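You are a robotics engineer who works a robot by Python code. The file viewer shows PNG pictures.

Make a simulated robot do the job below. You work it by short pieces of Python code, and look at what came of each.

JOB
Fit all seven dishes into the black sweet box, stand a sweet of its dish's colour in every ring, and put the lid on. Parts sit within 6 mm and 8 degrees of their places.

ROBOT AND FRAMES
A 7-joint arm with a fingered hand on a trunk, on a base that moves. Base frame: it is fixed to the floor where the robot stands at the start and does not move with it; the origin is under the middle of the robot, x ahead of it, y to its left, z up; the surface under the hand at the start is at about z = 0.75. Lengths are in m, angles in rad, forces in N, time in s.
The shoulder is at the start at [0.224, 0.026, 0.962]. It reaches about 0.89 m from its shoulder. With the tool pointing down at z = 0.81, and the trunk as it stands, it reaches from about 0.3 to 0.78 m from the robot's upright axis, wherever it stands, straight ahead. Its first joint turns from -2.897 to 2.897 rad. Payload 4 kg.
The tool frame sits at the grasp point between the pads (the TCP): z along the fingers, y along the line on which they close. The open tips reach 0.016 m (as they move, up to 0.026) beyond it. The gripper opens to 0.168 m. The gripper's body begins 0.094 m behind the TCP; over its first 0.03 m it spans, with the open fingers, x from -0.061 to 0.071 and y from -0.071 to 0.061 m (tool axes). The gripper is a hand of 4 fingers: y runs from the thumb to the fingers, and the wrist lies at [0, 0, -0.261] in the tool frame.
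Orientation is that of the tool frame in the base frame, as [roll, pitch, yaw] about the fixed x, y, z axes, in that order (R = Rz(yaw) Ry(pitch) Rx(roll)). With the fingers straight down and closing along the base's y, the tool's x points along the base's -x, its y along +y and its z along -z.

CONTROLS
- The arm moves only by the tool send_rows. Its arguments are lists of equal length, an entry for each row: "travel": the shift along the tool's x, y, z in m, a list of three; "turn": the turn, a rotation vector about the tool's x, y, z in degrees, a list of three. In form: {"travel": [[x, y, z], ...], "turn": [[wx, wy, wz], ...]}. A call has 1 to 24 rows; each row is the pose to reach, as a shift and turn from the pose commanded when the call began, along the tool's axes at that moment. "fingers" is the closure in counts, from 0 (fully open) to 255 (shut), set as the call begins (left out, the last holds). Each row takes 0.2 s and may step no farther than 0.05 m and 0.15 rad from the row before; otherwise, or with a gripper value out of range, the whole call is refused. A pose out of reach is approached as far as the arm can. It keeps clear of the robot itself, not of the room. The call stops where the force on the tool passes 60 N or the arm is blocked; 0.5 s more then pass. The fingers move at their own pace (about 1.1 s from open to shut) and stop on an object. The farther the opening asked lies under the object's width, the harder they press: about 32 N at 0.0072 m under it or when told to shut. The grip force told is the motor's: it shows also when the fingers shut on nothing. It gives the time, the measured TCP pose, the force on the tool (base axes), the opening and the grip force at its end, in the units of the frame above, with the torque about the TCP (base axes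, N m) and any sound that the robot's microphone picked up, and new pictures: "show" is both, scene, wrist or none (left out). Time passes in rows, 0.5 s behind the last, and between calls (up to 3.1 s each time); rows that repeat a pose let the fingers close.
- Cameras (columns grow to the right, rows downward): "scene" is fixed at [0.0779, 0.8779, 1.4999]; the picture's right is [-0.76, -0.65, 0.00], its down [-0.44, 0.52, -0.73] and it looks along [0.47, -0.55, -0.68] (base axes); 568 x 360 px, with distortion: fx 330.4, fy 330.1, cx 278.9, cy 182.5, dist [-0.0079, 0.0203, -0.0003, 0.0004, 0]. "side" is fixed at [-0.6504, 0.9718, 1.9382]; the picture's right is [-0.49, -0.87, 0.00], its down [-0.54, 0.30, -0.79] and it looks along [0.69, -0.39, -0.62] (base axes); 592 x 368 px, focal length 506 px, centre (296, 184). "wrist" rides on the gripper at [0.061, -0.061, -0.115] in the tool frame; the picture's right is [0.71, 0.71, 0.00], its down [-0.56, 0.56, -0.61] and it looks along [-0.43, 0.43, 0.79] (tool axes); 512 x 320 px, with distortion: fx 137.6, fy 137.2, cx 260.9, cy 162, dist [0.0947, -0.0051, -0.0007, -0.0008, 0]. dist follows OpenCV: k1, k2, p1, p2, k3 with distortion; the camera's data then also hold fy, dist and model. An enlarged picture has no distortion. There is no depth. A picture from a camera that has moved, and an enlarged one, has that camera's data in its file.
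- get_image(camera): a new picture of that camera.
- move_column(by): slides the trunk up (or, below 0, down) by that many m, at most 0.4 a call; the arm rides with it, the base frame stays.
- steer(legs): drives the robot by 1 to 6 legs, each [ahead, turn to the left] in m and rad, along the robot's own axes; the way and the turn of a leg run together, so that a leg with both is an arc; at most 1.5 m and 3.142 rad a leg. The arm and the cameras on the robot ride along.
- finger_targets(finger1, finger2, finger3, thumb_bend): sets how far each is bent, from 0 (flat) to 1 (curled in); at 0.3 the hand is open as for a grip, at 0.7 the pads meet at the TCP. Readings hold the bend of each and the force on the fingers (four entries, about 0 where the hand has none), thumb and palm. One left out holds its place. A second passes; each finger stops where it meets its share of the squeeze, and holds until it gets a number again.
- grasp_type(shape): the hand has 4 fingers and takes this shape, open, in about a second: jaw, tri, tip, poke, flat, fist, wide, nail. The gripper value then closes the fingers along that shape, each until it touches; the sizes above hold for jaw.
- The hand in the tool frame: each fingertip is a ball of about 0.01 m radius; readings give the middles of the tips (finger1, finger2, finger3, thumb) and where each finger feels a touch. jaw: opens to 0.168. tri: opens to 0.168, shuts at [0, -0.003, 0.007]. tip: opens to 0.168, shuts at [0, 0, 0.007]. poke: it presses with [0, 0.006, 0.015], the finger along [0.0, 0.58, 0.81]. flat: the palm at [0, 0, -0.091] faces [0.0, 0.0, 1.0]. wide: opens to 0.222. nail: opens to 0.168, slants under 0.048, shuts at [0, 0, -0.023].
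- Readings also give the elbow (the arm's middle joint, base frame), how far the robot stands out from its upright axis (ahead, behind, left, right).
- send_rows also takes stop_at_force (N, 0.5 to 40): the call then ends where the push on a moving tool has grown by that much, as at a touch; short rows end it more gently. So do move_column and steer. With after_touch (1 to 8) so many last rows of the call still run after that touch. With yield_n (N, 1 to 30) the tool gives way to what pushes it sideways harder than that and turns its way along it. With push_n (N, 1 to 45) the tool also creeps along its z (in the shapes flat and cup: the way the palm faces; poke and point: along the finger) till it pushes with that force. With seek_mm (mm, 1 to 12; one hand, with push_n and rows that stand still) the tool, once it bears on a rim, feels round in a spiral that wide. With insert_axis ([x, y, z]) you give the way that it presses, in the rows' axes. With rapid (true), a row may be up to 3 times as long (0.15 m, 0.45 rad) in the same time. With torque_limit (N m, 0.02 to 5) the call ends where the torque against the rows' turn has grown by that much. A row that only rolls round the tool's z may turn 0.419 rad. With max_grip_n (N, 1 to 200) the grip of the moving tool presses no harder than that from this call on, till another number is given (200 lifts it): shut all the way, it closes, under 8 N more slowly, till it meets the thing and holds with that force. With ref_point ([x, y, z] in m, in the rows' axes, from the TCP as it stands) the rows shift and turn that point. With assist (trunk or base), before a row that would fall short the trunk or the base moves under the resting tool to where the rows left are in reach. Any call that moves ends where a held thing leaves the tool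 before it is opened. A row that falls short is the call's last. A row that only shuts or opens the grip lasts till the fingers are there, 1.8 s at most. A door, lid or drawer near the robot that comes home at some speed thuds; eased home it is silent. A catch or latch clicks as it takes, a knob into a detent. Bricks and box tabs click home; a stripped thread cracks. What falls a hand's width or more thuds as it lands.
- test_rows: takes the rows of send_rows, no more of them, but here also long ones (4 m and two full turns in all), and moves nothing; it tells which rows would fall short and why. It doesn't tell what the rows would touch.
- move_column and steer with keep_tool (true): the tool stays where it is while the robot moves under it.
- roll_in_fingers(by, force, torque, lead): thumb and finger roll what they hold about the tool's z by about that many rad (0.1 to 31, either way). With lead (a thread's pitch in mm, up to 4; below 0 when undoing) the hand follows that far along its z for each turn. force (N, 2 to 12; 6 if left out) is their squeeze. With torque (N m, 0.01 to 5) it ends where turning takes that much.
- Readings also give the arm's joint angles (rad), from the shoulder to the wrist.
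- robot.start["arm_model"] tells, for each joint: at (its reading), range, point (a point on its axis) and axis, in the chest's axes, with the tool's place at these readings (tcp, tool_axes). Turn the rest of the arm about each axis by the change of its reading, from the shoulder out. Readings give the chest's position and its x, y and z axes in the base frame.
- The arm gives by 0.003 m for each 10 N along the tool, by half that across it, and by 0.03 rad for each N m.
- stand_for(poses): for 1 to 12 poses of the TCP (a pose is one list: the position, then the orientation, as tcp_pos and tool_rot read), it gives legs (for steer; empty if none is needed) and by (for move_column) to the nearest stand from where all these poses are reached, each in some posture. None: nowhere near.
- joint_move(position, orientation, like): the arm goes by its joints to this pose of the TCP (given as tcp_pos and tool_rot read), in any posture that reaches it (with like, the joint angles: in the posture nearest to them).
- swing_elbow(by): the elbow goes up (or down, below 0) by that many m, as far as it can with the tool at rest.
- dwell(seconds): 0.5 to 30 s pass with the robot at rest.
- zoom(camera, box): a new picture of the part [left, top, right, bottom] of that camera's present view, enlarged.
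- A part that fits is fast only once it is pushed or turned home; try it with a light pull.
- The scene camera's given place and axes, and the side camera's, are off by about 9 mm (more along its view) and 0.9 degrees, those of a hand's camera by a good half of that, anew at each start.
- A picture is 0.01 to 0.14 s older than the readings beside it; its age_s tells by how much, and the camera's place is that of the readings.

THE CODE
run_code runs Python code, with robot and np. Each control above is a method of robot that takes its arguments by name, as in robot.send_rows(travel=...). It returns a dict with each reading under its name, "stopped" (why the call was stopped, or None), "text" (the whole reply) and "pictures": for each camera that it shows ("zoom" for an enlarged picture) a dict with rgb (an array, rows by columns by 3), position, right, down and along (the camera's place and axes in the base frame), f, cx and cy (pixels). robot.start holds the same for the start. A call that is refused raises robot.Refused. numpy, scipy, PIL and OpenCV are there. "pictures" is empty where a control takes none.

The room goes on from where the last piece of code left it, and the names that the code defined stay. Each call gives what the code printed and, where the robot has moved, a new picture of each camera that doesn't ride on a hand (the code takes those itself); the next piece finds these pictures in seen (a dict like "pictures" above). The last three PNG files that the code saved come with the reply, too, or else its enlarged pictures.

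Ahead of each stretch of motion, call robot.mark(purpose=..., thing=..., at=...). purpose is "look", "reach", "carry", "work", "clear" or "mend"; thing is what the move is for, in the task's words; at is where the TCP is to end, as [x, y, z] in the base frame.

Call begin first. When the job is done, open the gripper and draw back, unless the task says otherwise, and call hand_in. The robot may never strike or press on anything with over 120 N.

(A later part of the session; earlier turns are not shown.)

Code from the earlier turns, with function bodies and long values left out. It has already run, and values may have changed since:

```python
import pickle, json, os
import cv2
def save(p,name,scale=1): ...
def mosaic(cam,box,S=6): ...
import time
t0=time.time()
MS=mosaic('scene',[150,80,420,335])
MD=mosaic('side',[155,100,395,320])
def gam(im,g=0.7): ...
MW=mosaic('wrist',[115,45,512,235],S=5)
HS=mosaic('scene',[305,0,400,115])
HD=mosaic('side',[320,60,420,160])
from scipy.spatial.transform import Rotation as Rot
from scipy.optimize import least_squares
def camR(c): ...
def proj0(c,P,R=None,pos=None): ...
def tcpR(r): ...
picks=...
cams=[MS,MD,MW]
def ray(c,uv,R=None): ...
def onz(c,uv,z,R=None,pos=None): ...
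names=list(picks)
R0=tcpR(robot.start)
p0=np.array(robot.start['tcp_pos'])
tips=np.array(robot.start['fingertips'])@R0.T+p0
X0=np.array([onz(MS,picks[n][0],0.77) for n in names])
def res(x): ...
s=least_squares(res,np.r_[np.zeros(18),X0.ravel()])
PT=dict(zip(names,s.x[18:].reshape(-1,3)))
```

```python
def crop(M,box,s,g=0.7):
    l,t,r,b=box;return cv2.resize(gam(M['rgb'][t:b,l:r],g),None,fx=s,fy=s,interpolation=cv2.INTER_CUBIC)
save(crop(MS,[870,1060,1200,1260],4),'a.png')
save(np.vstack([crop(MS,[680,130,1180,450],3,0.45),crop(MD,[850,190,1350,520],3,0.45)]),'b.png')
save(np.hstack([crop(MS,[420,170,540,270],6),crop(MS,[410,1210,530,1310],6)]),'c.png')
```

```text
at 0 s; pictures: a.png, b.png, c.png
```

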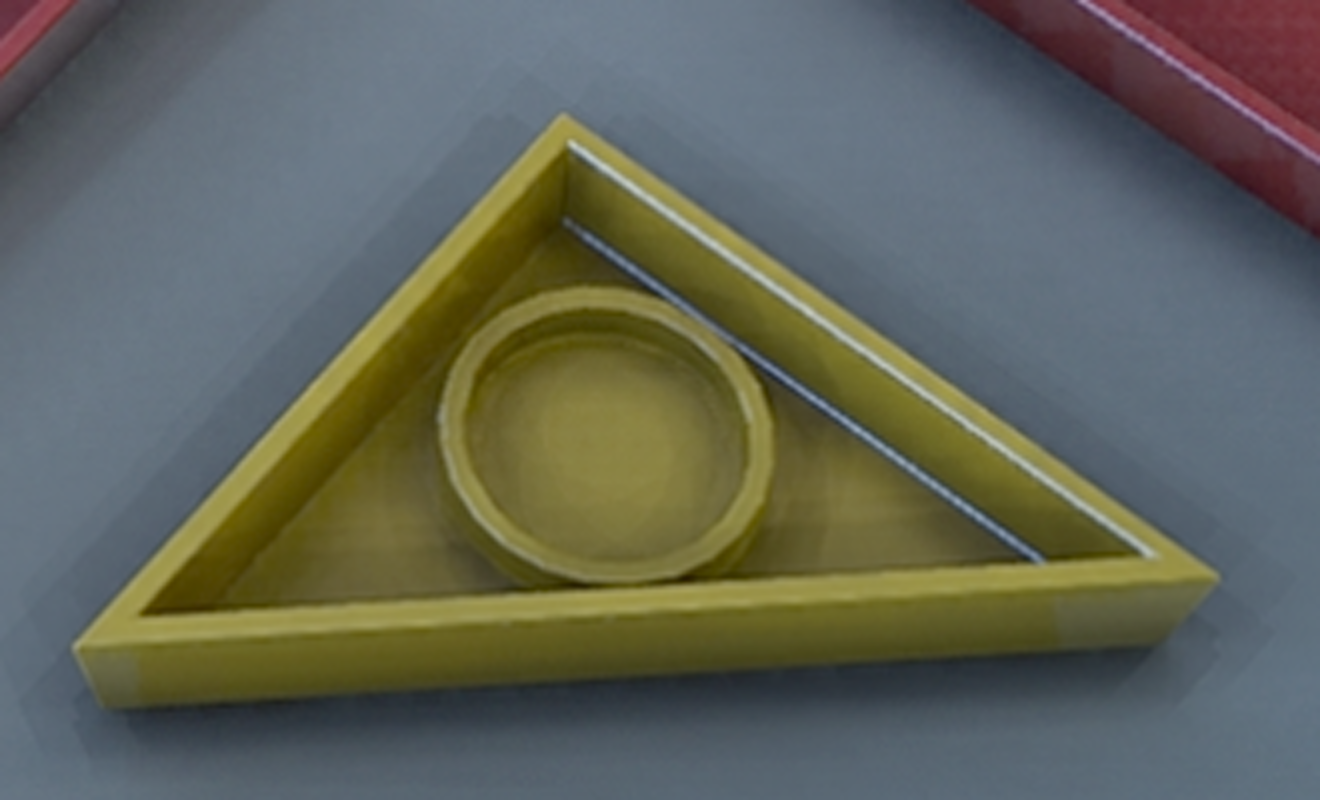

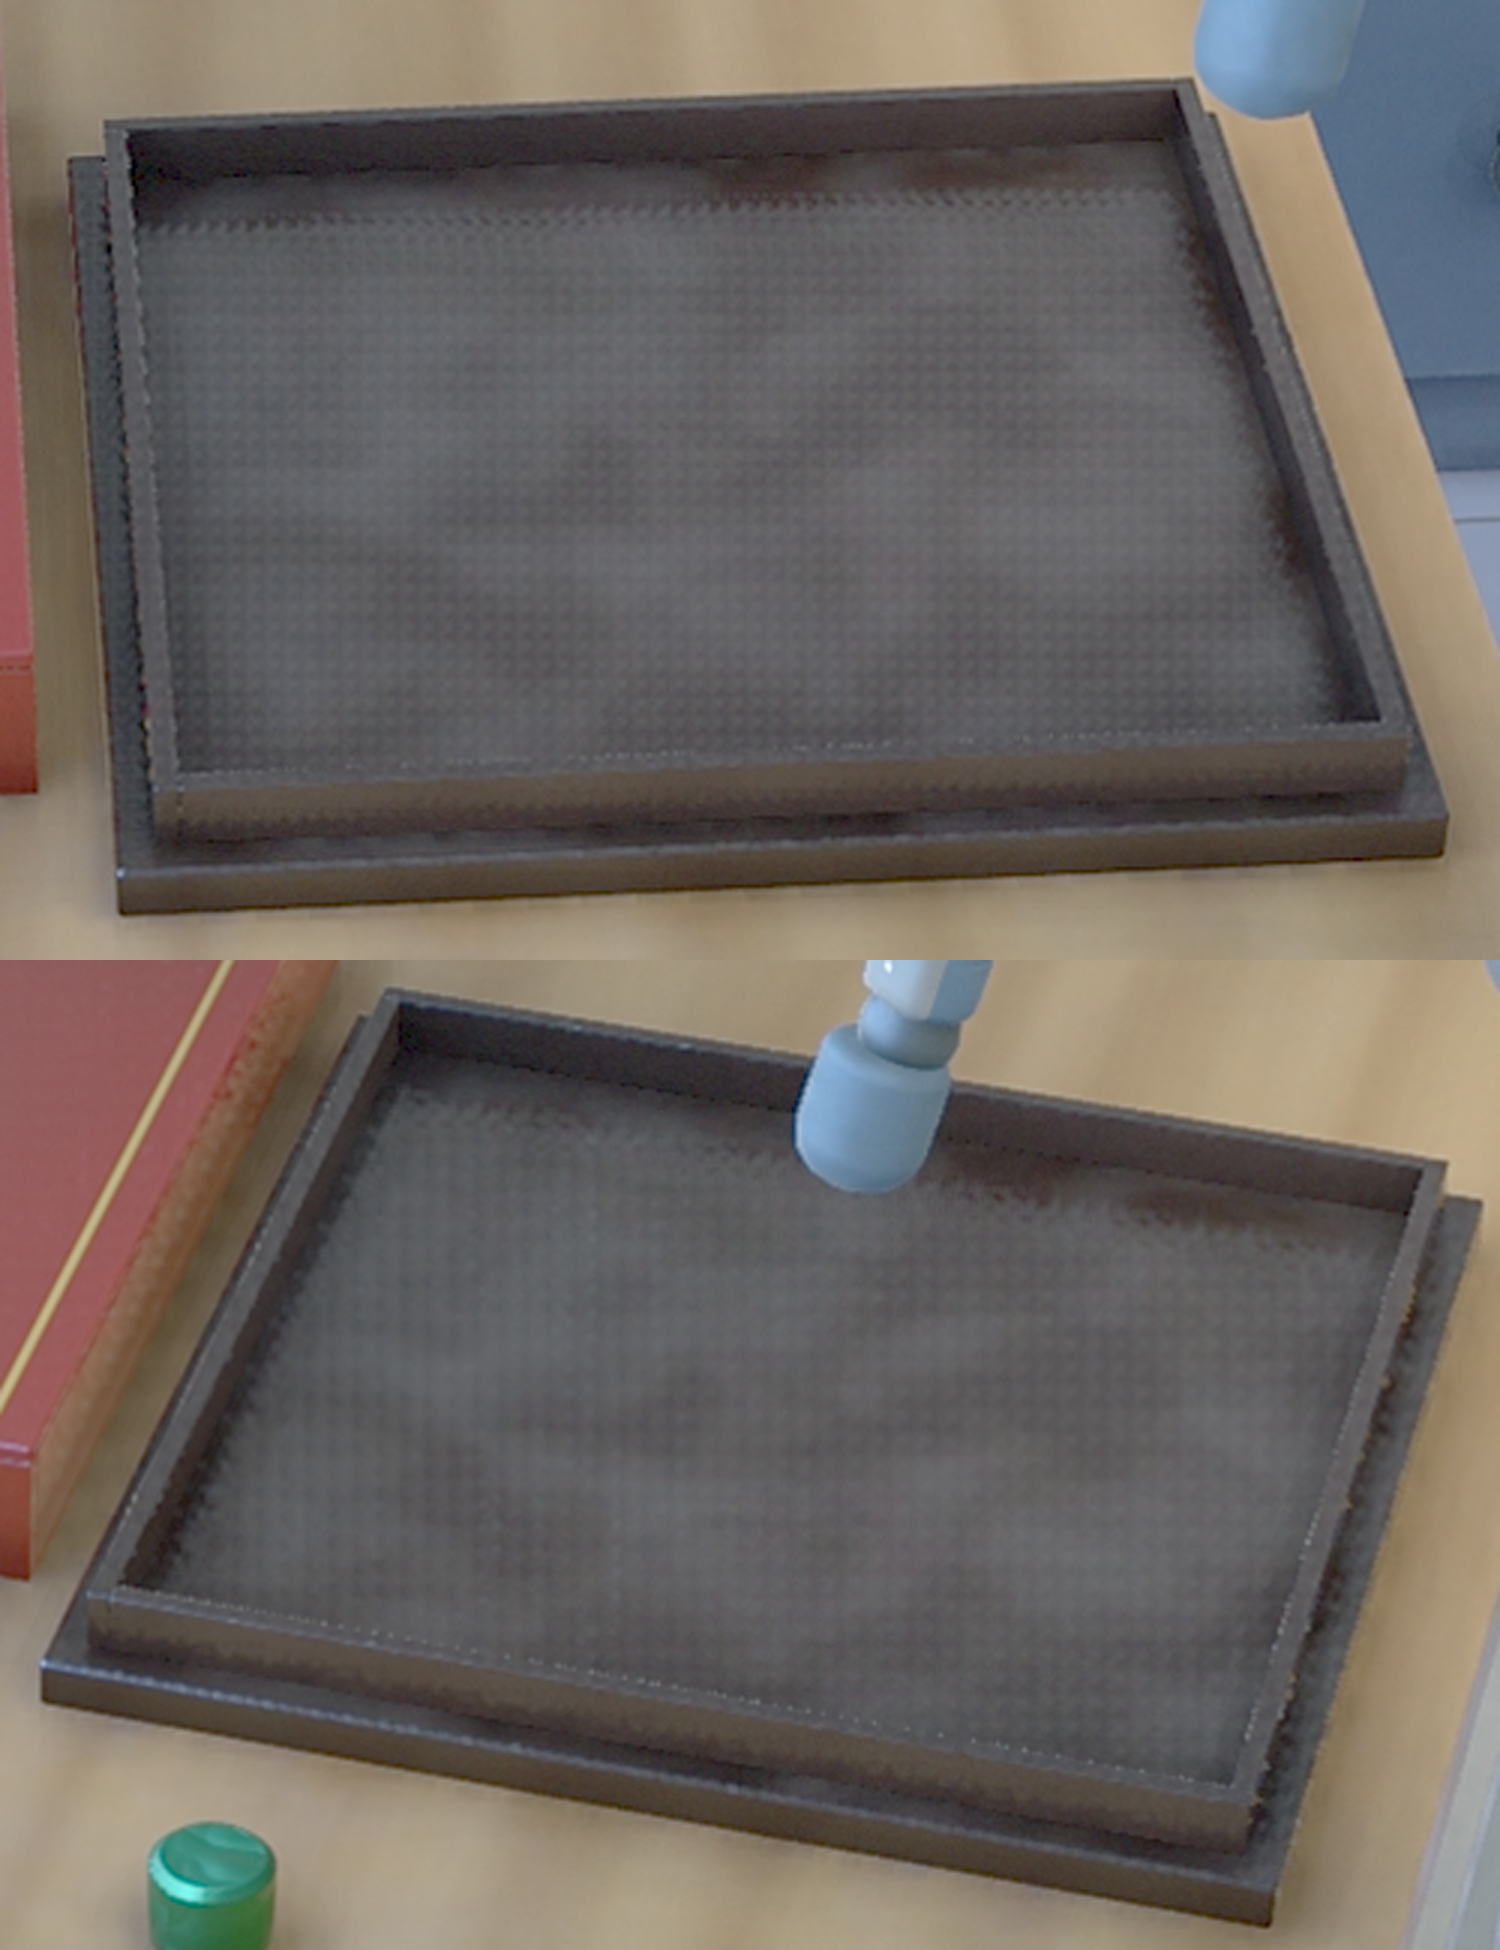

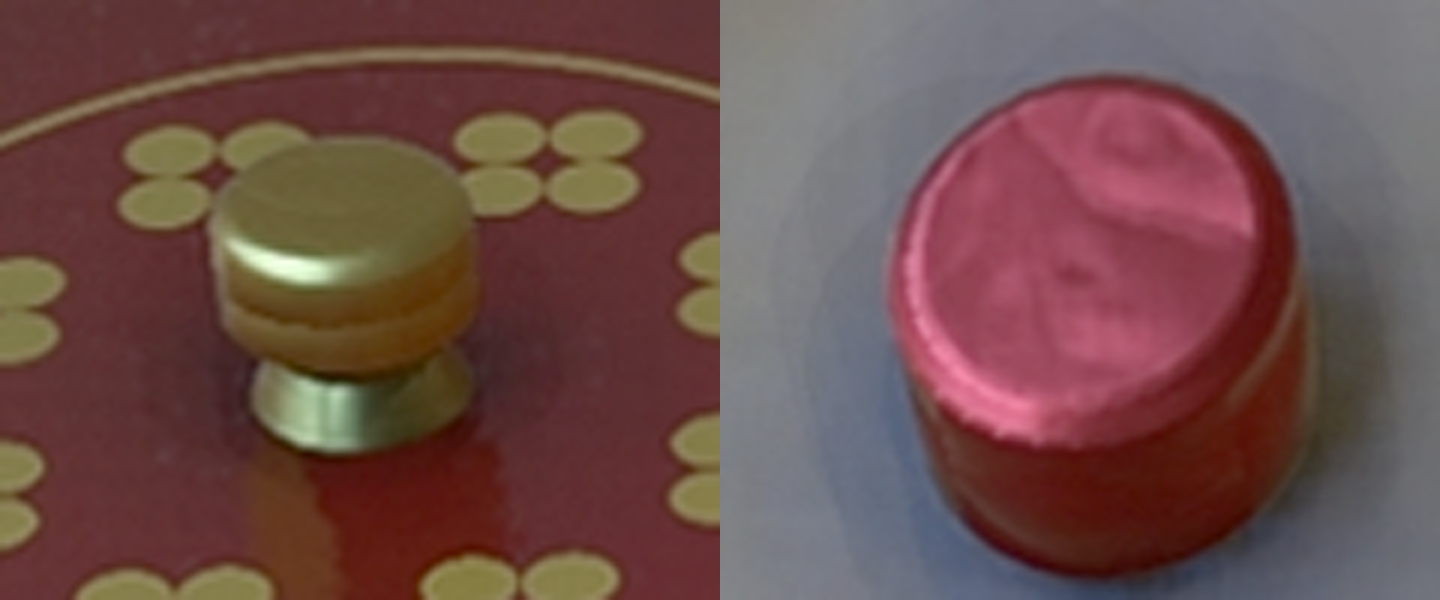

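```python
from scipy.ndimage import map_coordinates, gaussian_filter
def rz(a): c,s=np.cos(a),np.sin(a);return np.array([[c,-s,0],[s,c,0],[0,0,1]])
def inset(P,e):
    P=np.asarray(P,float);n=len(P);out=[]
    for i in range(n):
        a,b,c=P[i-1],P[i],P[(i+1)%n]
        d1=(b-a)/np.linalg.norm(b-a);d2=(c-b)/np.linalg.norm(c-b)
        n1=np.array([-d1[1],d1[0]]);n2=np.array([-d2[1],d2[0]])
        out.append(b+e*(n1+n2)/(1+n1@n2))
    return np.array(out)
def area(P): return 0.5*np.sum(P[:,0]*np.roll(P[:,1],-1)-P[:,1]*np.roll(P[:,0],-1))
# nominal shapes (unit side), ccw, centroid at origin; triangles: hypotenuse along x, apex to +y
def tri(h): return np.array([[-h/2,-h/6],[h/2,-h/6],[0,h/3]])
q=np.sqrt(2)/8
SH={'RA':tri(1),'RB':tri(1),'YA':tri(.5),'YB':tri(.5),'G':tri(np.sqrt(.5)),'B':np.array([[-q,-q],[q,-q],[q,q],[-q,q]])}
Pp=np.array([PT['P%d'%i][:2] for i in range(4)]);print('P area',area(Pp))
# long edge P0->P1 heading 133.4, next edge heading 89 (turns right): clockwise order
SH['P']=np.array([[-.375,-.125],[.125,-.125],[.375,.125],[-.125,.125]])
def fit2(A,B):
    a=A-A.mean(0);b=B-B.mean(0);th=np.arctan2(np.sum(a[:,0]*b[:,1]-a[:,1]*b[:,0]),np.sum(a*b))
    R=rz(th)[:2,:2];t=B.mean(0)-R@A.mean(0);return np.r_[t,th],np.abs(A@R.T+t-B).max()
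POSE={}
for g in SH:
    B=np.array([PT[n][:2] for n in names if n[:-1]==g])
    if area(B)<0:B=B[::-1]
    best=[]
    for mir in ([0,1] if g=='P' else [0]):
        A=SH[g] if not mir else (SH[g]*[-1,1])[::-1]
        for k in range(len(B)):
            p,e=fit2(inset(A*.24,.001),np.roll(B,k,0));best.append((e,mir,p,A))
    best.sort(key=lambda t:t[0]);e,mir,p,A=best[0];SH[g]=A;POSE[g]=p;print(g,p[:2],np.degrees(p[2]),e,mir)
sq=np.array([[-.5,-.5],[.5,-.5],[.5,.5],[-.5,.5]])
for g in 'XL':
    B=np.array([PT[n][:2] for n in names if n[:-1]==g]);POSE[g]=np.r_[B.mean(0),np.radians(44)]
CAL=s.x[:18].reshape(3,6).copy()
def campose(c,cal): return Rot.from_rotvec(cal[:3]).as_matrix()@camR(c),c['position']+cal[3:]
def w3(P2,pose,z): 
    P2=np.asarray(P2);return np.c_[P2@rz(pose[2])[:2,:2].T+pose[:2],np.full(len(P2),z)]
ringpx={'RA':[(721,947),(832,1028),(730,1128)],'RB':[(1238,917),(1157,1009),(1288,1095)],'YA':[(898,578)],'YB':[(1021,1168)],'G':[(712,645),(716,704)],'B':[(1111,602)],'P':[(953,773),(968,864)]}
ringpd={'RA':[(637,823),(692,900),(577,943)],'RB':[(1061,913),(952,957),(1018,1042)],'YA':[(941,589)],'YB':[(777,1029)],'G':[(754,603),(731,648)],'B':[(1115,652)],'P':[(894,750),(866,817)]}
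def triang(obs):
    A=np.zeros((3,3));b=np.zeros(3)
    for (c,R,pos,uv) in obs:
        d=ray(c,uv,R);M=np.eye(3)-np.outer(d,d);A+=M;b+=M@pos
    return np.linalg.solve(A,b)
RING={}
for g in ringpx:
    RING[g]=[]
    for a,b in zip(ringpx[g],ringpd[g]):
        P=triang([(MS,*campose(MS,CAL[0]),a),(MD,*campose(MD,CAL[1]),b)])
        Q=onz(MS,a,0.764,*campose(MS,CAL[0]))
        l=(Q[:2]-POSE[g][:2])@rz(POSE[g][2])[:2,:2];RING[g].append(l);print(g,P,l*1000)
```

```text
P area -0.00686650282360908
RA [0.4059 0.5028] 133.94866433045084 0.0005930078088814961 0
RB [0.2542 0.3569] -46.09008638090402 0.0005816007017125924 0
YA [0.5411 0.2293] 44.287210109031534 0.0008025349391944658 0
YB [0.2745 0.4872] -136.15790670602223 0.002044377886694926 0
G [0.5665 0.3513] 134.5632498784016 0.001446571411157116 0
B [0.4396 0.1731] -135.65903347531534 0.0007136555906565034 0
P [0.4104 0.3465] -46.08425814066785 0.0014767731012965135 1
RA [0.4477 0.4801 0.7659] [-46.6959 -14.3731]
RA [0.3823 0.48   0.7639] [ 0.4725 32.6137]
RA [0.3829 0.5474 0.7652] [ 47.6639 -14.5258]
RB [0.2768 0.3136 0.7656] [ 48.1584 -14.2965]
RB [0.2779 0.3805 0.7653] [ 0.2438 33.1576]
RB [0.2116 0.3812 0.7646] [-46.9615 -13.8472]
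YA [0.5382 0.2324 0.7661] [-0.1721  2.1562]
YB [0.2778 0.4845 0.7664] [-0.179   5.4591]
G [0.5811 0.3367 0.7664] [-22.8287  -0.1622]
G [0.55   0.3684 0.7679] [20.3854 -0.2441]
B [0.4394 0.1727 0.7653] [0.6917 0.9645]
P [0.4302 0.3272 0.7656] [29.3873  0.4927]
P [0.3908 0.3681 0.7654] [-28.3331   0.6418]
at 0 s; pictures: none, as the robot has not moved
```

```python
def prep(c):
    if 'fl' not in c:
        im=(c['rgb']/255.)**0.6*255
        c['fl']=gaussian_filter(im,(0.7,0.7,0))
    return c['fl']
def find_edges(c,uv,tan,rng=3.0,half=3,thr=2.0):
    fl=prep(c);nor=np.c_[-tan[:,1],tan[:,0]]
    ss=np.arange(-rng-1,rng+1.01,0.25);tt=np.arange(-half,half+.1,1.0)
    G=uv[:,None,None,:]+ss[None,:,None,None]*nor[:,None,None,:]+tt[None,None,:,None]*tan[:,None,None,:]
    pr=np.stack([map_coordinates(fl[...,k],[G[...,1],G[...,0]],order=1,mode='nearest').mean(2) for k in range(3)],-1)
    g=np.linalg.norm(pr[:,4:]-pr[:,:-4],axis=-1);sg=ss[2:-2]
    gw=g*np.exp(-0.5*(sg/(rng*1.0))**2)
    ispk=np.zeros_like(g,bool);ispk[:,1:-1]=(g[:,1:-1]>=g[:,:-2])&(g[:,1:-1]>=g[:,2:])
    gw=np.where(ispk,gw,0);k=gw.argmax(1);i=np.arange(len(k));ok=(gw[i,k]>0)&(g[i,k]>thr)
    k=k.clip(1,len(sg)-2);a,b,d=g[i,k-1],g[i,k],g[i,k+1]
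    off=sg[k]+0.25*np.clip(0.5*(a-d)/(a-2*b+d-1e-9),-1,1)
    H,W=fl.shape[:2];ok&=(uv[:,0]>6)&(uv[:,0]<W-6)&(uv[:,1]>6)&(uv[:,1]<H-6)
    return uv+off[:,None]*nor,nor,ok,b
def segs(P,n=14,idx=None,m=0.08):
    out=[];T=[]
    for i in (range(len(P)) if idx is None else idx):
        a,b=P[i],P[(i+1)%len(P)];t=np.linspace(m,1-m,n)[:,None]
        out.append(a+t*(b-a));T.append(np.tile((b-a)/np.linalg.norm(b-a),(n,1)))
    if not out: return np.zeros((0,3)),np.zeros((0,3))
    return np.vstack(out),np.vstack(T)
def circ(c,r,n=16):
    a=np.arange(n)*2*np.pi/n
    return c+r*np.c_[np.cos(a),np.sin(a),0*a],np.c_[-np.sin(a),np.cos(a),0*a]
def facing(P,pos):
    out=[]
    for i in range(len(P)):
        a,b=P[i],P[(i+1)%len(P)];d=b-a;n=np.array([d[1],-d[0]]);n/=np.linalg.norm(n);v=pos-(a+b)/2
        out.append(n@v[:2]/v[2])
    return np.array(out)
G=dict(S=.24,e=.001,t=.003,zt=.7723,h=.015,dr=.0015,zr=.7655,ro=.017,ri=.0148,Xo=.25,Xi=.24,Xz=.781,Xp=.264,Xpz=.763,Ls=.264,Lz=.79,z0=.7535)
RING={'RA':[[-.0473,-.014],[0,.033],[.0473,-.014]],'YA':[[0,.0045]],'G':[[-.0217,0],[.0217,0]],'B':[[0,0]],'P':[[.029,0],[-.029,0]]}
RING['RB']=RING['RA'];RING['YB']=RING['YA']
DISH=['RA','RB','YA','YB','G','B','P']
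def model(g,pose,G,pos,rings=None):
    L=[]
    if g in DISH:
        N=SH[g]*G['S'];O=w3(inset(N,G['e']),pose,G['zt']);I=w3(inset(N,G['e']+G['t']),pose,G['zt']);B=w3(inset(N,G['e']+G['dr']),pose,G['zt']-G['h'])
        fc=facing(w3(N,POSE[g],.77),pos)
        L+=[segs(O,idx=np.where((fc<0.1)|(fc>0.3))[0]),segs(I),segs(B,idx=np.where(fc>0.4)[0])]
        for r in (RING[g] if rings is None else rings):
            c=w3([r],pose,G['zr'])[0];L+=[circ(c,G['ro']),circ(c,G['ri'])]
    if g=='X':
        L+=[segs(w3(sq*G['Xo'],pose,G['Xz']),24),segs(w3(sq*G['Xi'],pose,G['Xz']),24)]
        fc=facing(w3(sq*.26,POSE[g],.77),pos)
        L+=[segs(w3(sq*G['Xp'],pose,G['Xpz']),24,idx=np.where(fc>-0.3)[0]),segs(w3(sq*G['Xp'],pose,G['z0']),24,idx=np.where(fc>0.3)[0])]
    if g=='L':
        fc=facing(w3(sq*.26,POSE[g],.77),pos)
        L+=[segs(w3(sq*G['Ls'],pose,G['Lz']),24,idx=np.where(fc<0)[0]),segs(w3(sq*G['Ls'],pose,G['z0']),24,idx=np.where(fc>0.3)[0])]
    return np.vstack([l[0] for l in L]),np.vstack([l[1] for l in L])
OB=DISH+['X','L'];GK=[k for k in G if k!='S']
mwmask=np.ones(MW['rgb'].shape[:2],np.uint8)
cv2.fillPoly(mwmask,[np.array(p,np.int32) for p in ([(150,100),(395,100),(375,540),(440,950),(0,950),(0,400),(150,280)],[(430,705),(545,705),(545,950),(430,950)],[(930,705),(1050,705),(1050,950),(930,950)],[(1080,90),(1330,90),(1330,270),(1390,300),(1465,480),(1440,540),(1440,950),(1040,950),(1130,470),(1085,250)])],0)
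MW['mask']=mwmask
mdm=np.ones(MD['rgb'].shape[:2],np.uint8);cv2.circle(mdm,(1142,235),38,0,-1);MD['mask']=mdm
def pack(): return np.r_[CAL.ravel(),np.concatenate([POSE[g] for g in OB]),[G[k] for k in GK],[.0473,-.014,.033,.0045,.0217,0,.029,0]]
def unpack(x):
    cal=x[:18].reshape(3,6);po={g:x[18+3*i:21+3*i] for i,g in enumerate(OB)};k=18+3*len(OB)
    GG=dict(G);GG.update(zip(GK,x[k:k+len(GK)]));r=x[k+len(GK):]
    RR={'RA':[[-r[0],r[1]],[0,r[2]],[r[0],r[1]]],'YA':[[0,r[3]]],'G':[[-r[4],r[5]],[r[4],r[5]]],'B':[[0,0]],'P':[[r[6],r[7]],[-r[6],-r[7]]]};RR['RB']=RR['RA'];RR['YB']=RR['YA']
    return cal,po,GG,RR
def detect(c,R,pos,P,T,rng):
    uv=proj0(c,P,R,pos);t=proj0(c,P+T*1e-4,R,pos)-uv;t/=np.linalg.norm(t,axis=1)[:,None]
    e,n,ok,st=find_edges(c,uv,t,rng)
    if 'mask' in c:
        H,W=c['mask'].shape;ok&=c['mask'][uv[:,1].astype(int).clip(0,H-1),uv[:,0].astype(int).clip(0,W-1)]>0
    return e,n,ok,st
x=pack();xinit=x.copy()
for it,rng in enumerate([3,3,2,1.5]):
    cal,po,GG,RR=unpack(x);obs=[]
    for k,c in enumerate(cams):
        R,pos=campose(c,cal[k])
        for g in OB:
            P,T=model(g,po[g],GG,c['position'],RR.get(g));obs.append((k,g,*detect(c,R,pos,P,T,rng)))
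    def res(x):
        cal,po,GG,RR=unpack(x);r=[];cp=[campose(c,cal[k]) for k,c in enumerate(cams)]
        for k,g,e,n,ok,st in obs:
            c=cams[k];P,T=model(g,po[g],GG,c['position'],RR.get(g))
            r.append((np.sum((proj0(c,P,*cp[k])-e)*n,1)*np.minimum(1,st/10))[ok])
        r.append(0.3*(cal/np.array([.009]*3+[.006]*3)/np.array([1,1,.55])[:,None]).ravel())
        return np.concatenate(r)
    s2=least_squares(res,x,loss='soft_l1',f_scale=0.4,x_scale=0.001,max_nfev=12);x=s2.x
    print(it,len(s2.fun),np.median(np.abs(s2.fun)))
CAL,POSE,G,RING=unpack(x)
print(CAL);print({k:round(v*1000,2) for k,v in G.items()});print(x[-8:]*1000)
for g in OB: print(g,POSE[g][:2],np.degrees(POSE[g][2]))
def overlay(c,R,pos,Ps,box=None,s=1,g=0.7):
    l,t,r,b=box or (0,0,c['rgb'].shape[1],c['rgb'].shape[0])
    im=crop(c,(l,t,r,b),s,g)
    for P in Ps:
        for u in proj0(c,P,R,pos):
            cv2.circle(im,(int(((u[0]-l+.5)*s-.5)*16),int(((u[1]-t+.5)*s-.5)*16)),16,(255,255,255),-1,cv2.LINE_AA,4)
    return im
save(overlay(MS,*campose(MS,CAL[0]),[model(g,POSE[g],G,MS['position'])[0] for g in OB],(620,130,1420,1300),1.6),'a.png')
```

```text
0 3758 0.38942653699587493
1 3785 0.30675449292965046
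2 3778 0.1956758482111327
3 3766 0.17643027548055318
[[ 0.0128  0.0015 -0.0007 -0.0094 -0.0014 -0.0008]
 [-0.0014  0.0074  0.0008  0.0003 -0.0017 -0.0026]
 [-0.0061 -0.0059 -0.0084  0.0019  0.001   0.001 ]]
{'S': 240.0, 'e': np.float64(0.62), 't': np.float64(2.95), 'zt': np.float64(772.59), 'h': np.float64(15.49), 'dr': np.float64(1.71), 'zr': np.float64(765.72), 'ro': np.float64(17.16), 'ri': np.float64(14.6), 'Xo': np.float64(252.36), 'Xi': np.float64(241.52), 'Xz': np.float64(778.61), 'Xp': np.float64(267.97), 'Xpz': np.float64(763.43), 'Ls': np.float64(263.99), 'Lz': np.float64(788.84), 'z0': np.float64(753.78)}
[ 47.1078 -14.026   33.0886   4.806   21.0629   0.0469  28.096    0.0026]
RA [0.4043 0.5027] 134.06206538531293
RB [0.2531 0.3563] -45.94009924849013
YA [0.5395 0.2289] 44.102477186796904
YB [0.273  0.4871] -135.9046482162838
G [0.5649 0.3512] 134.09731273053924
B [0.438  0.1724] -135.8900474899554
P [0.4089 0.3466] -45.932314527632336
X [0.7009 0.0015] 44.05836816410714
L [0.9299 0.1681] 44.085361297566614
at 0 s; pictures: a.png
```

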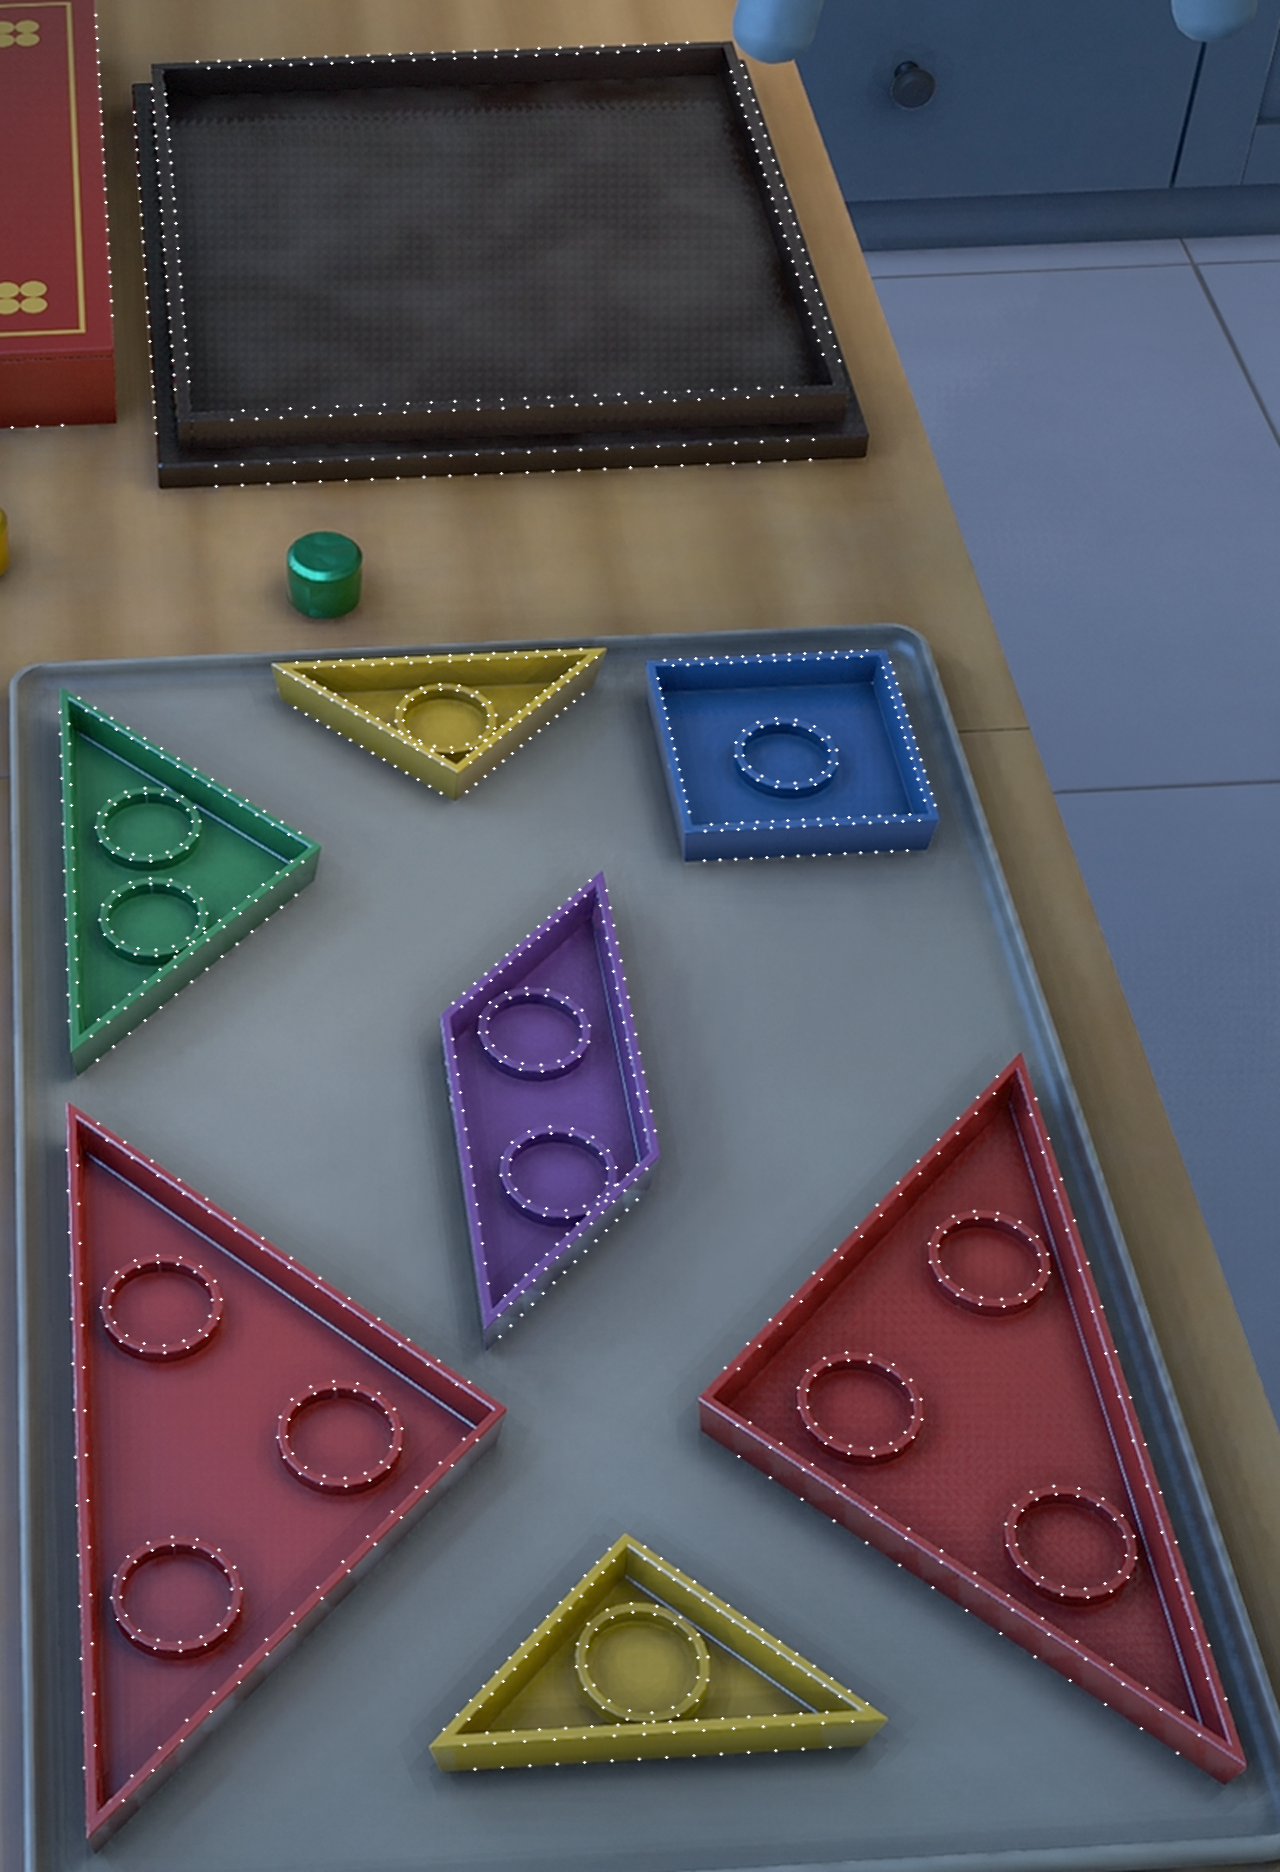

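```python
CS=campose(MS,CAL[0]);CD=campose(MD,CAL[1]);CW=campose(MW,CAL[2])
TH=np.radians(44.07);EV=np.array([np.cos(TH),np.sin(TH),0]);EU=np.array([-np.sin(TH),np.cos(TH),0])
def vu(P): P=np.asarray(P);return np.array([P[:2]@EV[:2],P[:2]@EU[:2]]+list(P[2:]))
swpx={'p1':[(280,424),(489,342)],'b1':[(332,536),(488,442)],'y1':[(602,455),(741,428)],'g1':[(564,526),(679,479)],'g2':[(823,476),(921,490)],'y2':[(538,636),(611,558)],'p2':[(491,845),(495,701)],
'r1':[(218,733),(332,569)],'r2':[(202,867),(277,661)],'r3':[(170,1179),(165,858)],'r4':[(323,1150),(277,869)],'r5':[(472,1249),(350,960)],'r6':[(448,1369),(297,1026)]}
SW={}
for k,(a,b) in swpx.items():
    SW[k]=triang([(MS,*CS,a),(MD,*CD,b)]);print(k,SW[k],vu(SW[k]))
kn=triang([(MS,*CS,(477,204)),(MD,*CD,(730,187))]);print('knob',kn,vu(kn))
# dish floor: inner bottom corner of YB apex
Pin=w3(inset(SH['YB']*.24,G['e']+G['t']+0.0013),POSE['YB'],0)[2]
for z in np.arange(.758,.763,.001): print(z,proj0(MS,np.r_[Pin[:2],z],*CS),'seen',(870+567/4-.4,1060+221/4-.4))
for g in OB: print(g,vu(POSE[g][:2]))
A=robot.zoom(camera='scene',box=[0,0,284,180])['pictures']['zoom'];B=robot.zoom(camera='side',box=[60,0,356,184])['pictures']['zoom']
save(np.vstack([cv2.resize(gam(A['rgb']),(1184,744)),cv2.resize(gam(B['rgb']),(1184,736))]),'a.png')
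A2=robot.zoom(camera='scene',box=[284,180,568,360])['pictures']['zoom'];B2=robot.zoom(camera='side',box=[230,184,526,368])['pictures']['zoom']
save(np.vstack([cv2.resize(gam(A2['rgb'],.5),(1184,744)),cv2.resize(gam(B2['rgb'],.5),(1184,736))]),'b.png')
print(A['rgb'].shape,B['rgb'].shape)
```

```text
p1 [0.8917 0.3684 0.7739] [ 0.8969 -0.3555  0.7739]
b1 [0.7916 0.4138 0.7738] [ 0.8565 -0.2533  0.7738]
y1 [0.7252 0.2679 0.7753] [ 0.7074 -0.3119  0.7753]
g1 [0.6992 0.3252 0.7737] [ 0.7285 -0.2527  0.7737]
g2 [0.6174 0.1983 0.7728] [ 0.5815 -0.2869  0.7728]
y2 [0.6448 0.3984 0.7778] [ 0.7404 -0.1622  0.7778]
p2 [0.5609 0.512  0.7784] [ 0.7591 -0.0222  0.7784]
r1 [0.7211 0.5474 0.7737] [ 0.8988 -0.1082  0.7737]
r2 [0.6568 0.6067 0.7752] [ 0.8939 -0.0209  0.7752]
r3 [0.5357 0.7168 0.7747] [0.8834 0.1424 0.7747]
r4 [0.4978 0.6677 0.7757] [0.822  0.1335 0.7757]
r5 [0.4195 0.6578 0.7734] [0.7589 0.1809 0.7734]
r6 [0.3901 0.6981 0.7736] [0.7658 0.2302 0.7736]
knob [0.9291 0.1684 0.8125] [ 0.7847 -0.5252  0.8125]
0.758 [1009.3737 1118.5926] seen (1011.35, 1114.85)
0.759 [1009.5502 1117.3115] seen (1011.35, 1114.85)
0.76 [1009.7269 1116.0283] seen (1011.35, 1114.85)
0.761 [1009.9039 1114.743 ] seen (1011.35, 1114.85)
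0.762 [1010.0812 1113.4556] seen (1011.35, 1114.85)
0.763 [1010.2589 1112.166 ] seen (1011.35, 1114.85)
RA [0.6401 0.0799]
RB [0.4297 0.08  ]
YA [ 0.5468 -0.2108]
YB [0.5349 0.1601]
G [ 0.6502 -0.1406]
B [ 0.4346 -0.1808]
P [ 0.5349 -0.0354]
X [ 0.5046 -0.4864]
L [ 0.785  -0.5261]
(357, 568, 3) (368, 592, 3)
at 0 s; pictures: a.png, b.png
```

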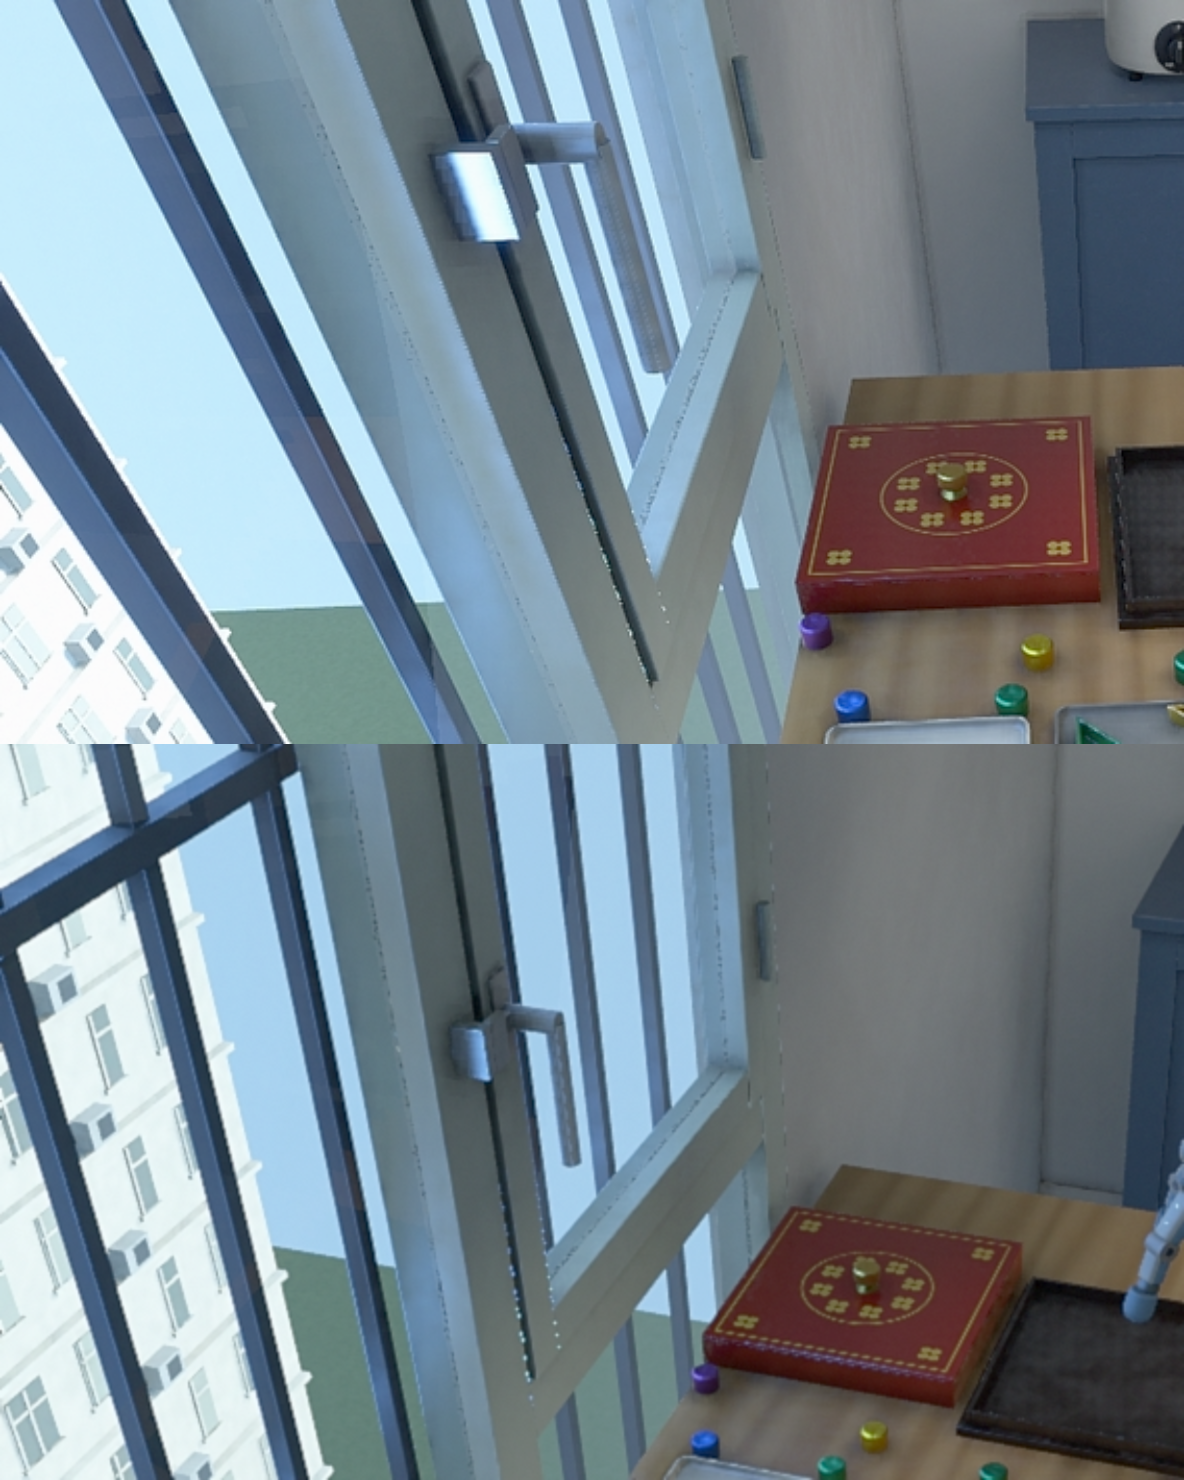

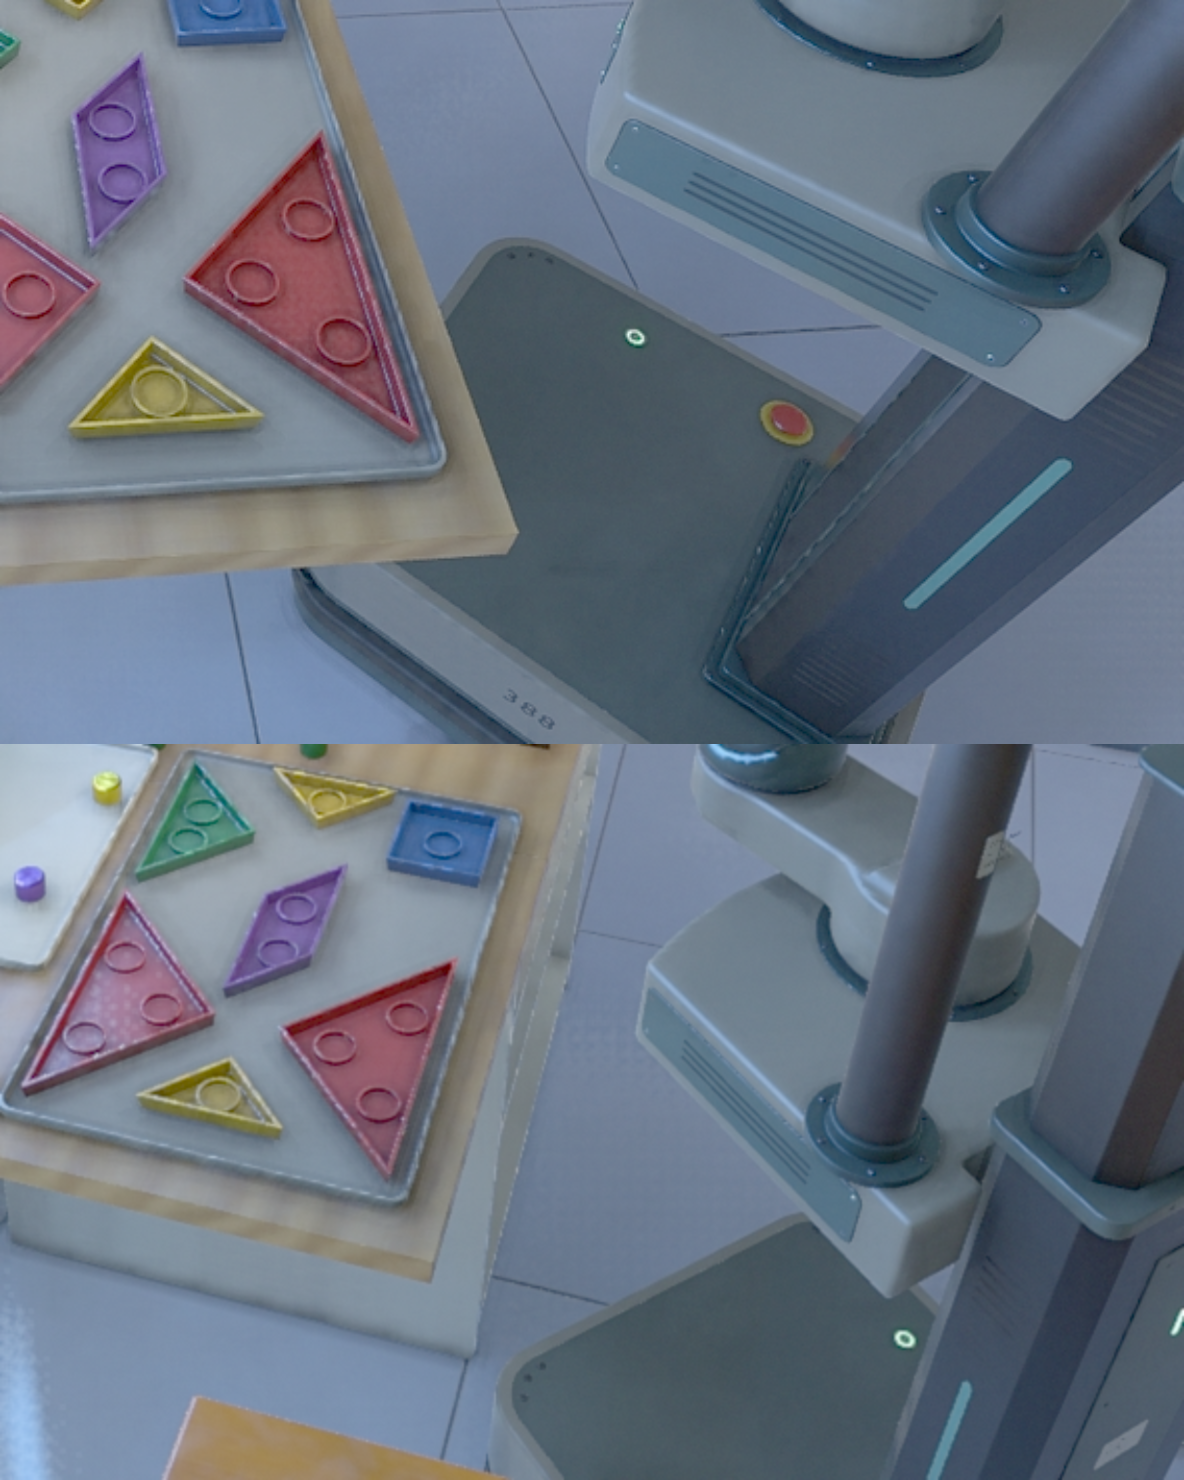

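```python
sa=1184/568;sb=2.0
def T2(c1,a,c2,b):
    P=triang([(c1,*CS,(a[0]/sa,a[1]/sa)),(c2,*CD,(b[0]/sb,(b[1]-744)/sb))]);return P,vu(P)
print('handle low',*T2(A,(655,372),B,(571,1165)));print('handle top',*T2(A,(598,140),B,(560,1020)));print('sash low',*T2(A,(654,685),B,(532,1378)));print('sash far',*T2(A,(760,275),B,(745,1072)))
print('led',*T2(A2,(635,337),B2,(904,1339)))
print('plat',*T2(A2,(625,95),B2,(648,965)));print('plat low',*T2(A2,(1068,418),B2,(890,1297)));print('plat top',*T2(A2,(1148,345),B2,(908,1222)))
zb=T2(A2,(635,337),B2,(904,1339))[0][2]
for uv in [(490,245),(525,238),(440,310),(850,410),(300,570)]:
    P=onz(A2,(uv[0]/sa,uv[1]/sa),zb,*CS);print('base',P,vu(P))
for uv in [(497,1390),(520,1350),(800,1215)]:
    P=onz(B2,(uv[0]/sb,(uv[1]-744)/sb),zb,*CD);print('base',P,vu(P))
for uv in [(472,1358),(8,1245),(570,960)]:
    P=onz(B2,(uv[0]/sb,(uv[1]-744)/sb),0,*CD);print('cab',P,vu(P))
for z in (.4,.45,.7):
    P=onz(B2,(197/sb,(1398-744)/sb),z,*CD);print('stool',P,vu(P))
def Rdown(yaw): return rz(yaw)@np.diag([-1.,1,-1])
def rpy(R): return Rot.from_matrix(R).as_euler('xyz').tolist()
def trow(p,R):
    return robot.test_rows(travel=[(R0.T@(np.array(p)-p0)).tolist()],turn=[np.degrees(Rot.from_matrix(R0.T@R).as_rotvec()).tolist()])
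for p in ([.80,0,.775],[.83,0,.775],[.86,0,.775],[.56,.56,.775],[.6,.6,.775]):
    r=trow(p,Rdown(0));print(p,r['text'])
print(r.keys())
```

```text
handle low [0.7341 0.5299 1.1289] [ 0.8961 -0.1299  1.1289]
handle top [0.7376 0.5234 1.2512] [ 0.894  -0.137   1.2512]
sash low [0.7427 0.585  0.9325] [ 0.9405 -0.0963  0.9325]
sash far [1.0995 0.217  0.9702] [ 0.9409 -0.6088  0.9702]
led [ 0.0766 -0.1655  0.2544] [-0.0601 -0.1722  0.2544]
plat [0.1443 0.1915 0.8778] [0.2369 0.0373 0.8778]
plat low [-0.1311  0.1899  0.8033] [0.0379 0.2276 0.8033]
plat top [-0.1303  0.1951  0.8836] [0.0421 0.2308 0.8836]
base [ 0.2456 -0.1778  0.2544] [ 0.0528 -0.2985  0.2544]
base [ 0.22   -0.2119  0.2544] [ 0.0107 -0.3053  0.2544]
base [ 0.2482 -0.0641  0.2544] [ 0.1337 -0.2186  0.2544]
base [-0.1206 -0.2213  0.2544] [-0.2406 -0.0751  0.2544]
base [0.2147 0.2766 0.2544] [0.3466 0.0494 0.2544]
base [0.2231 0.2151 0.2544] [ 0.3099 -0.0006  0.2544]
base [0.2492 0.1702 0.2544] [ 0.2974 -0.0511  0.2544]
base [ 0.2425 -0.1778  0.2544] [ 0.0506 -0.2965  0.2544]
cab [0.4027 0.102  0.    ] [ 0.3603 -0.2069  0.    ]
cab [0.7965 0.4915 0.    ] [ 0.9141 -0.2009  0.    ]
cab [ 0.8627 -0.3676  0.    ] [ 0.3641 -0.8642  0.    ]
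stool [0.2678 0.5128 0.4   ] [0.549  0.1822 0.4   ]
stool [0.2379 0.5276 0.45  ] [0.5379 0.2137 0.45  ]
stool [0.0884 0.6021 0.7   ] [0.4823 0.3711 0.7   ]
[0.8, 0, 0.775] would fall short: row 1 (row 1: the arm can't take that pose from this posture; short by 0.029 m and 0.0 rad; no clear posture reaches the last pose from here; it does with the base 0.1 m ahead and 0.0 to the left; it does with the tool turned by [0.192, -0.192, 0.0] rad about the base axes; with assist the robot looks for a place from which the rows are in reach)
fingertips at the last pose, as now bent (base frame): [[0.708, 0.0, 0.768], [0.801, 0.093, 0.768], [0.894, 0.0, 0.768], [0.801, -0.093, 0.768]]
[0.83, 0, 0.775] would fall short: row 1 (row 1: the arm can't take that pose from this posture; short by 0.064 m and 0.0 rad; no clear posture reaches the last pose from here; it does with the base 0.1 m ahead and 0.0 to the left; it does with the tool turned by [0.0, -0.262, 0.0] rad about the base axes; with assist the robot looks for a place from which the rows are in reach)
fingertips at the last pose, as now bent (base frame): [[0.738, 0.0, 0.768], [0.831, 0.093, 0.768], [0.924, 0.0, 0.768], [0.831, -0.093, 0.768]]
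[0.86, 0, 0.775] would fall short: row 1 (row 1: the arm can't take that pose from this posture; short by 0.098 m and 0.0 rad; no clear posture reaches the last pose from here; it does with the base 0.1 m ahead and 0.0 to the left; it does with the tool turned by [0.0, -0.524, 0.0] rad about the base axes; with assist the robot looks for a place from which the rows are in reach)
fingertips at the last pose, as now bent (base frame): [[0.768, 0.0, 0.768], [0.861, 0.093, 0.768], [0.954, 0.0, 0.768], [0.861, -0.093, 0.768]]
[0.56, 0.56, 0.775] would fall short: row 1 (row 1: the arm can't take that pose from this posture; short by 0.042 m and 0.0 rad; no clear posture reaches the last pose from here; it does with the base 0.1 m ahead and 0.0 to the left; it does with the tool turned by [0.262, 0.0, 0.0] rad about the base axes; with assist the robot looks for a place from which the rows are in reach)
fingertips at the last pose, as now bent (base frame): [[0.468, 0.56, 0.769], [0.561, 0.653, 0.769], [0.654, 0.56, 0.769], [0.561, 0.467, 0.769]]
[0.6, 0.6, 0.775] would fall short: row 1 (row 1: the arm can't take that pose from this posture; short by 0.115 m and 0.0 rad; no clear posture reaches the last pose from here; it does with the base 0.2 m ahead and 0.0 to the left; it does with the tool turned by [0.367, -0.367, 0.0] rad about the base axes; with assist the robot looks for a place from which the rows are in reach)
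fingertips at the last pose, as now bent (base frame): [[0.507, 0.6, 0.769], [0.6, 0.693, 0.769], [0.693, 0.6, 0.769], [0.6, 0.507, 0.769]]
dict_keys(['stopped', 'text', 'would fall short', 'fingertips at the last pose, as now bent (base frame)', 'pictures'])
at 0 s; pictures: scene, side
```

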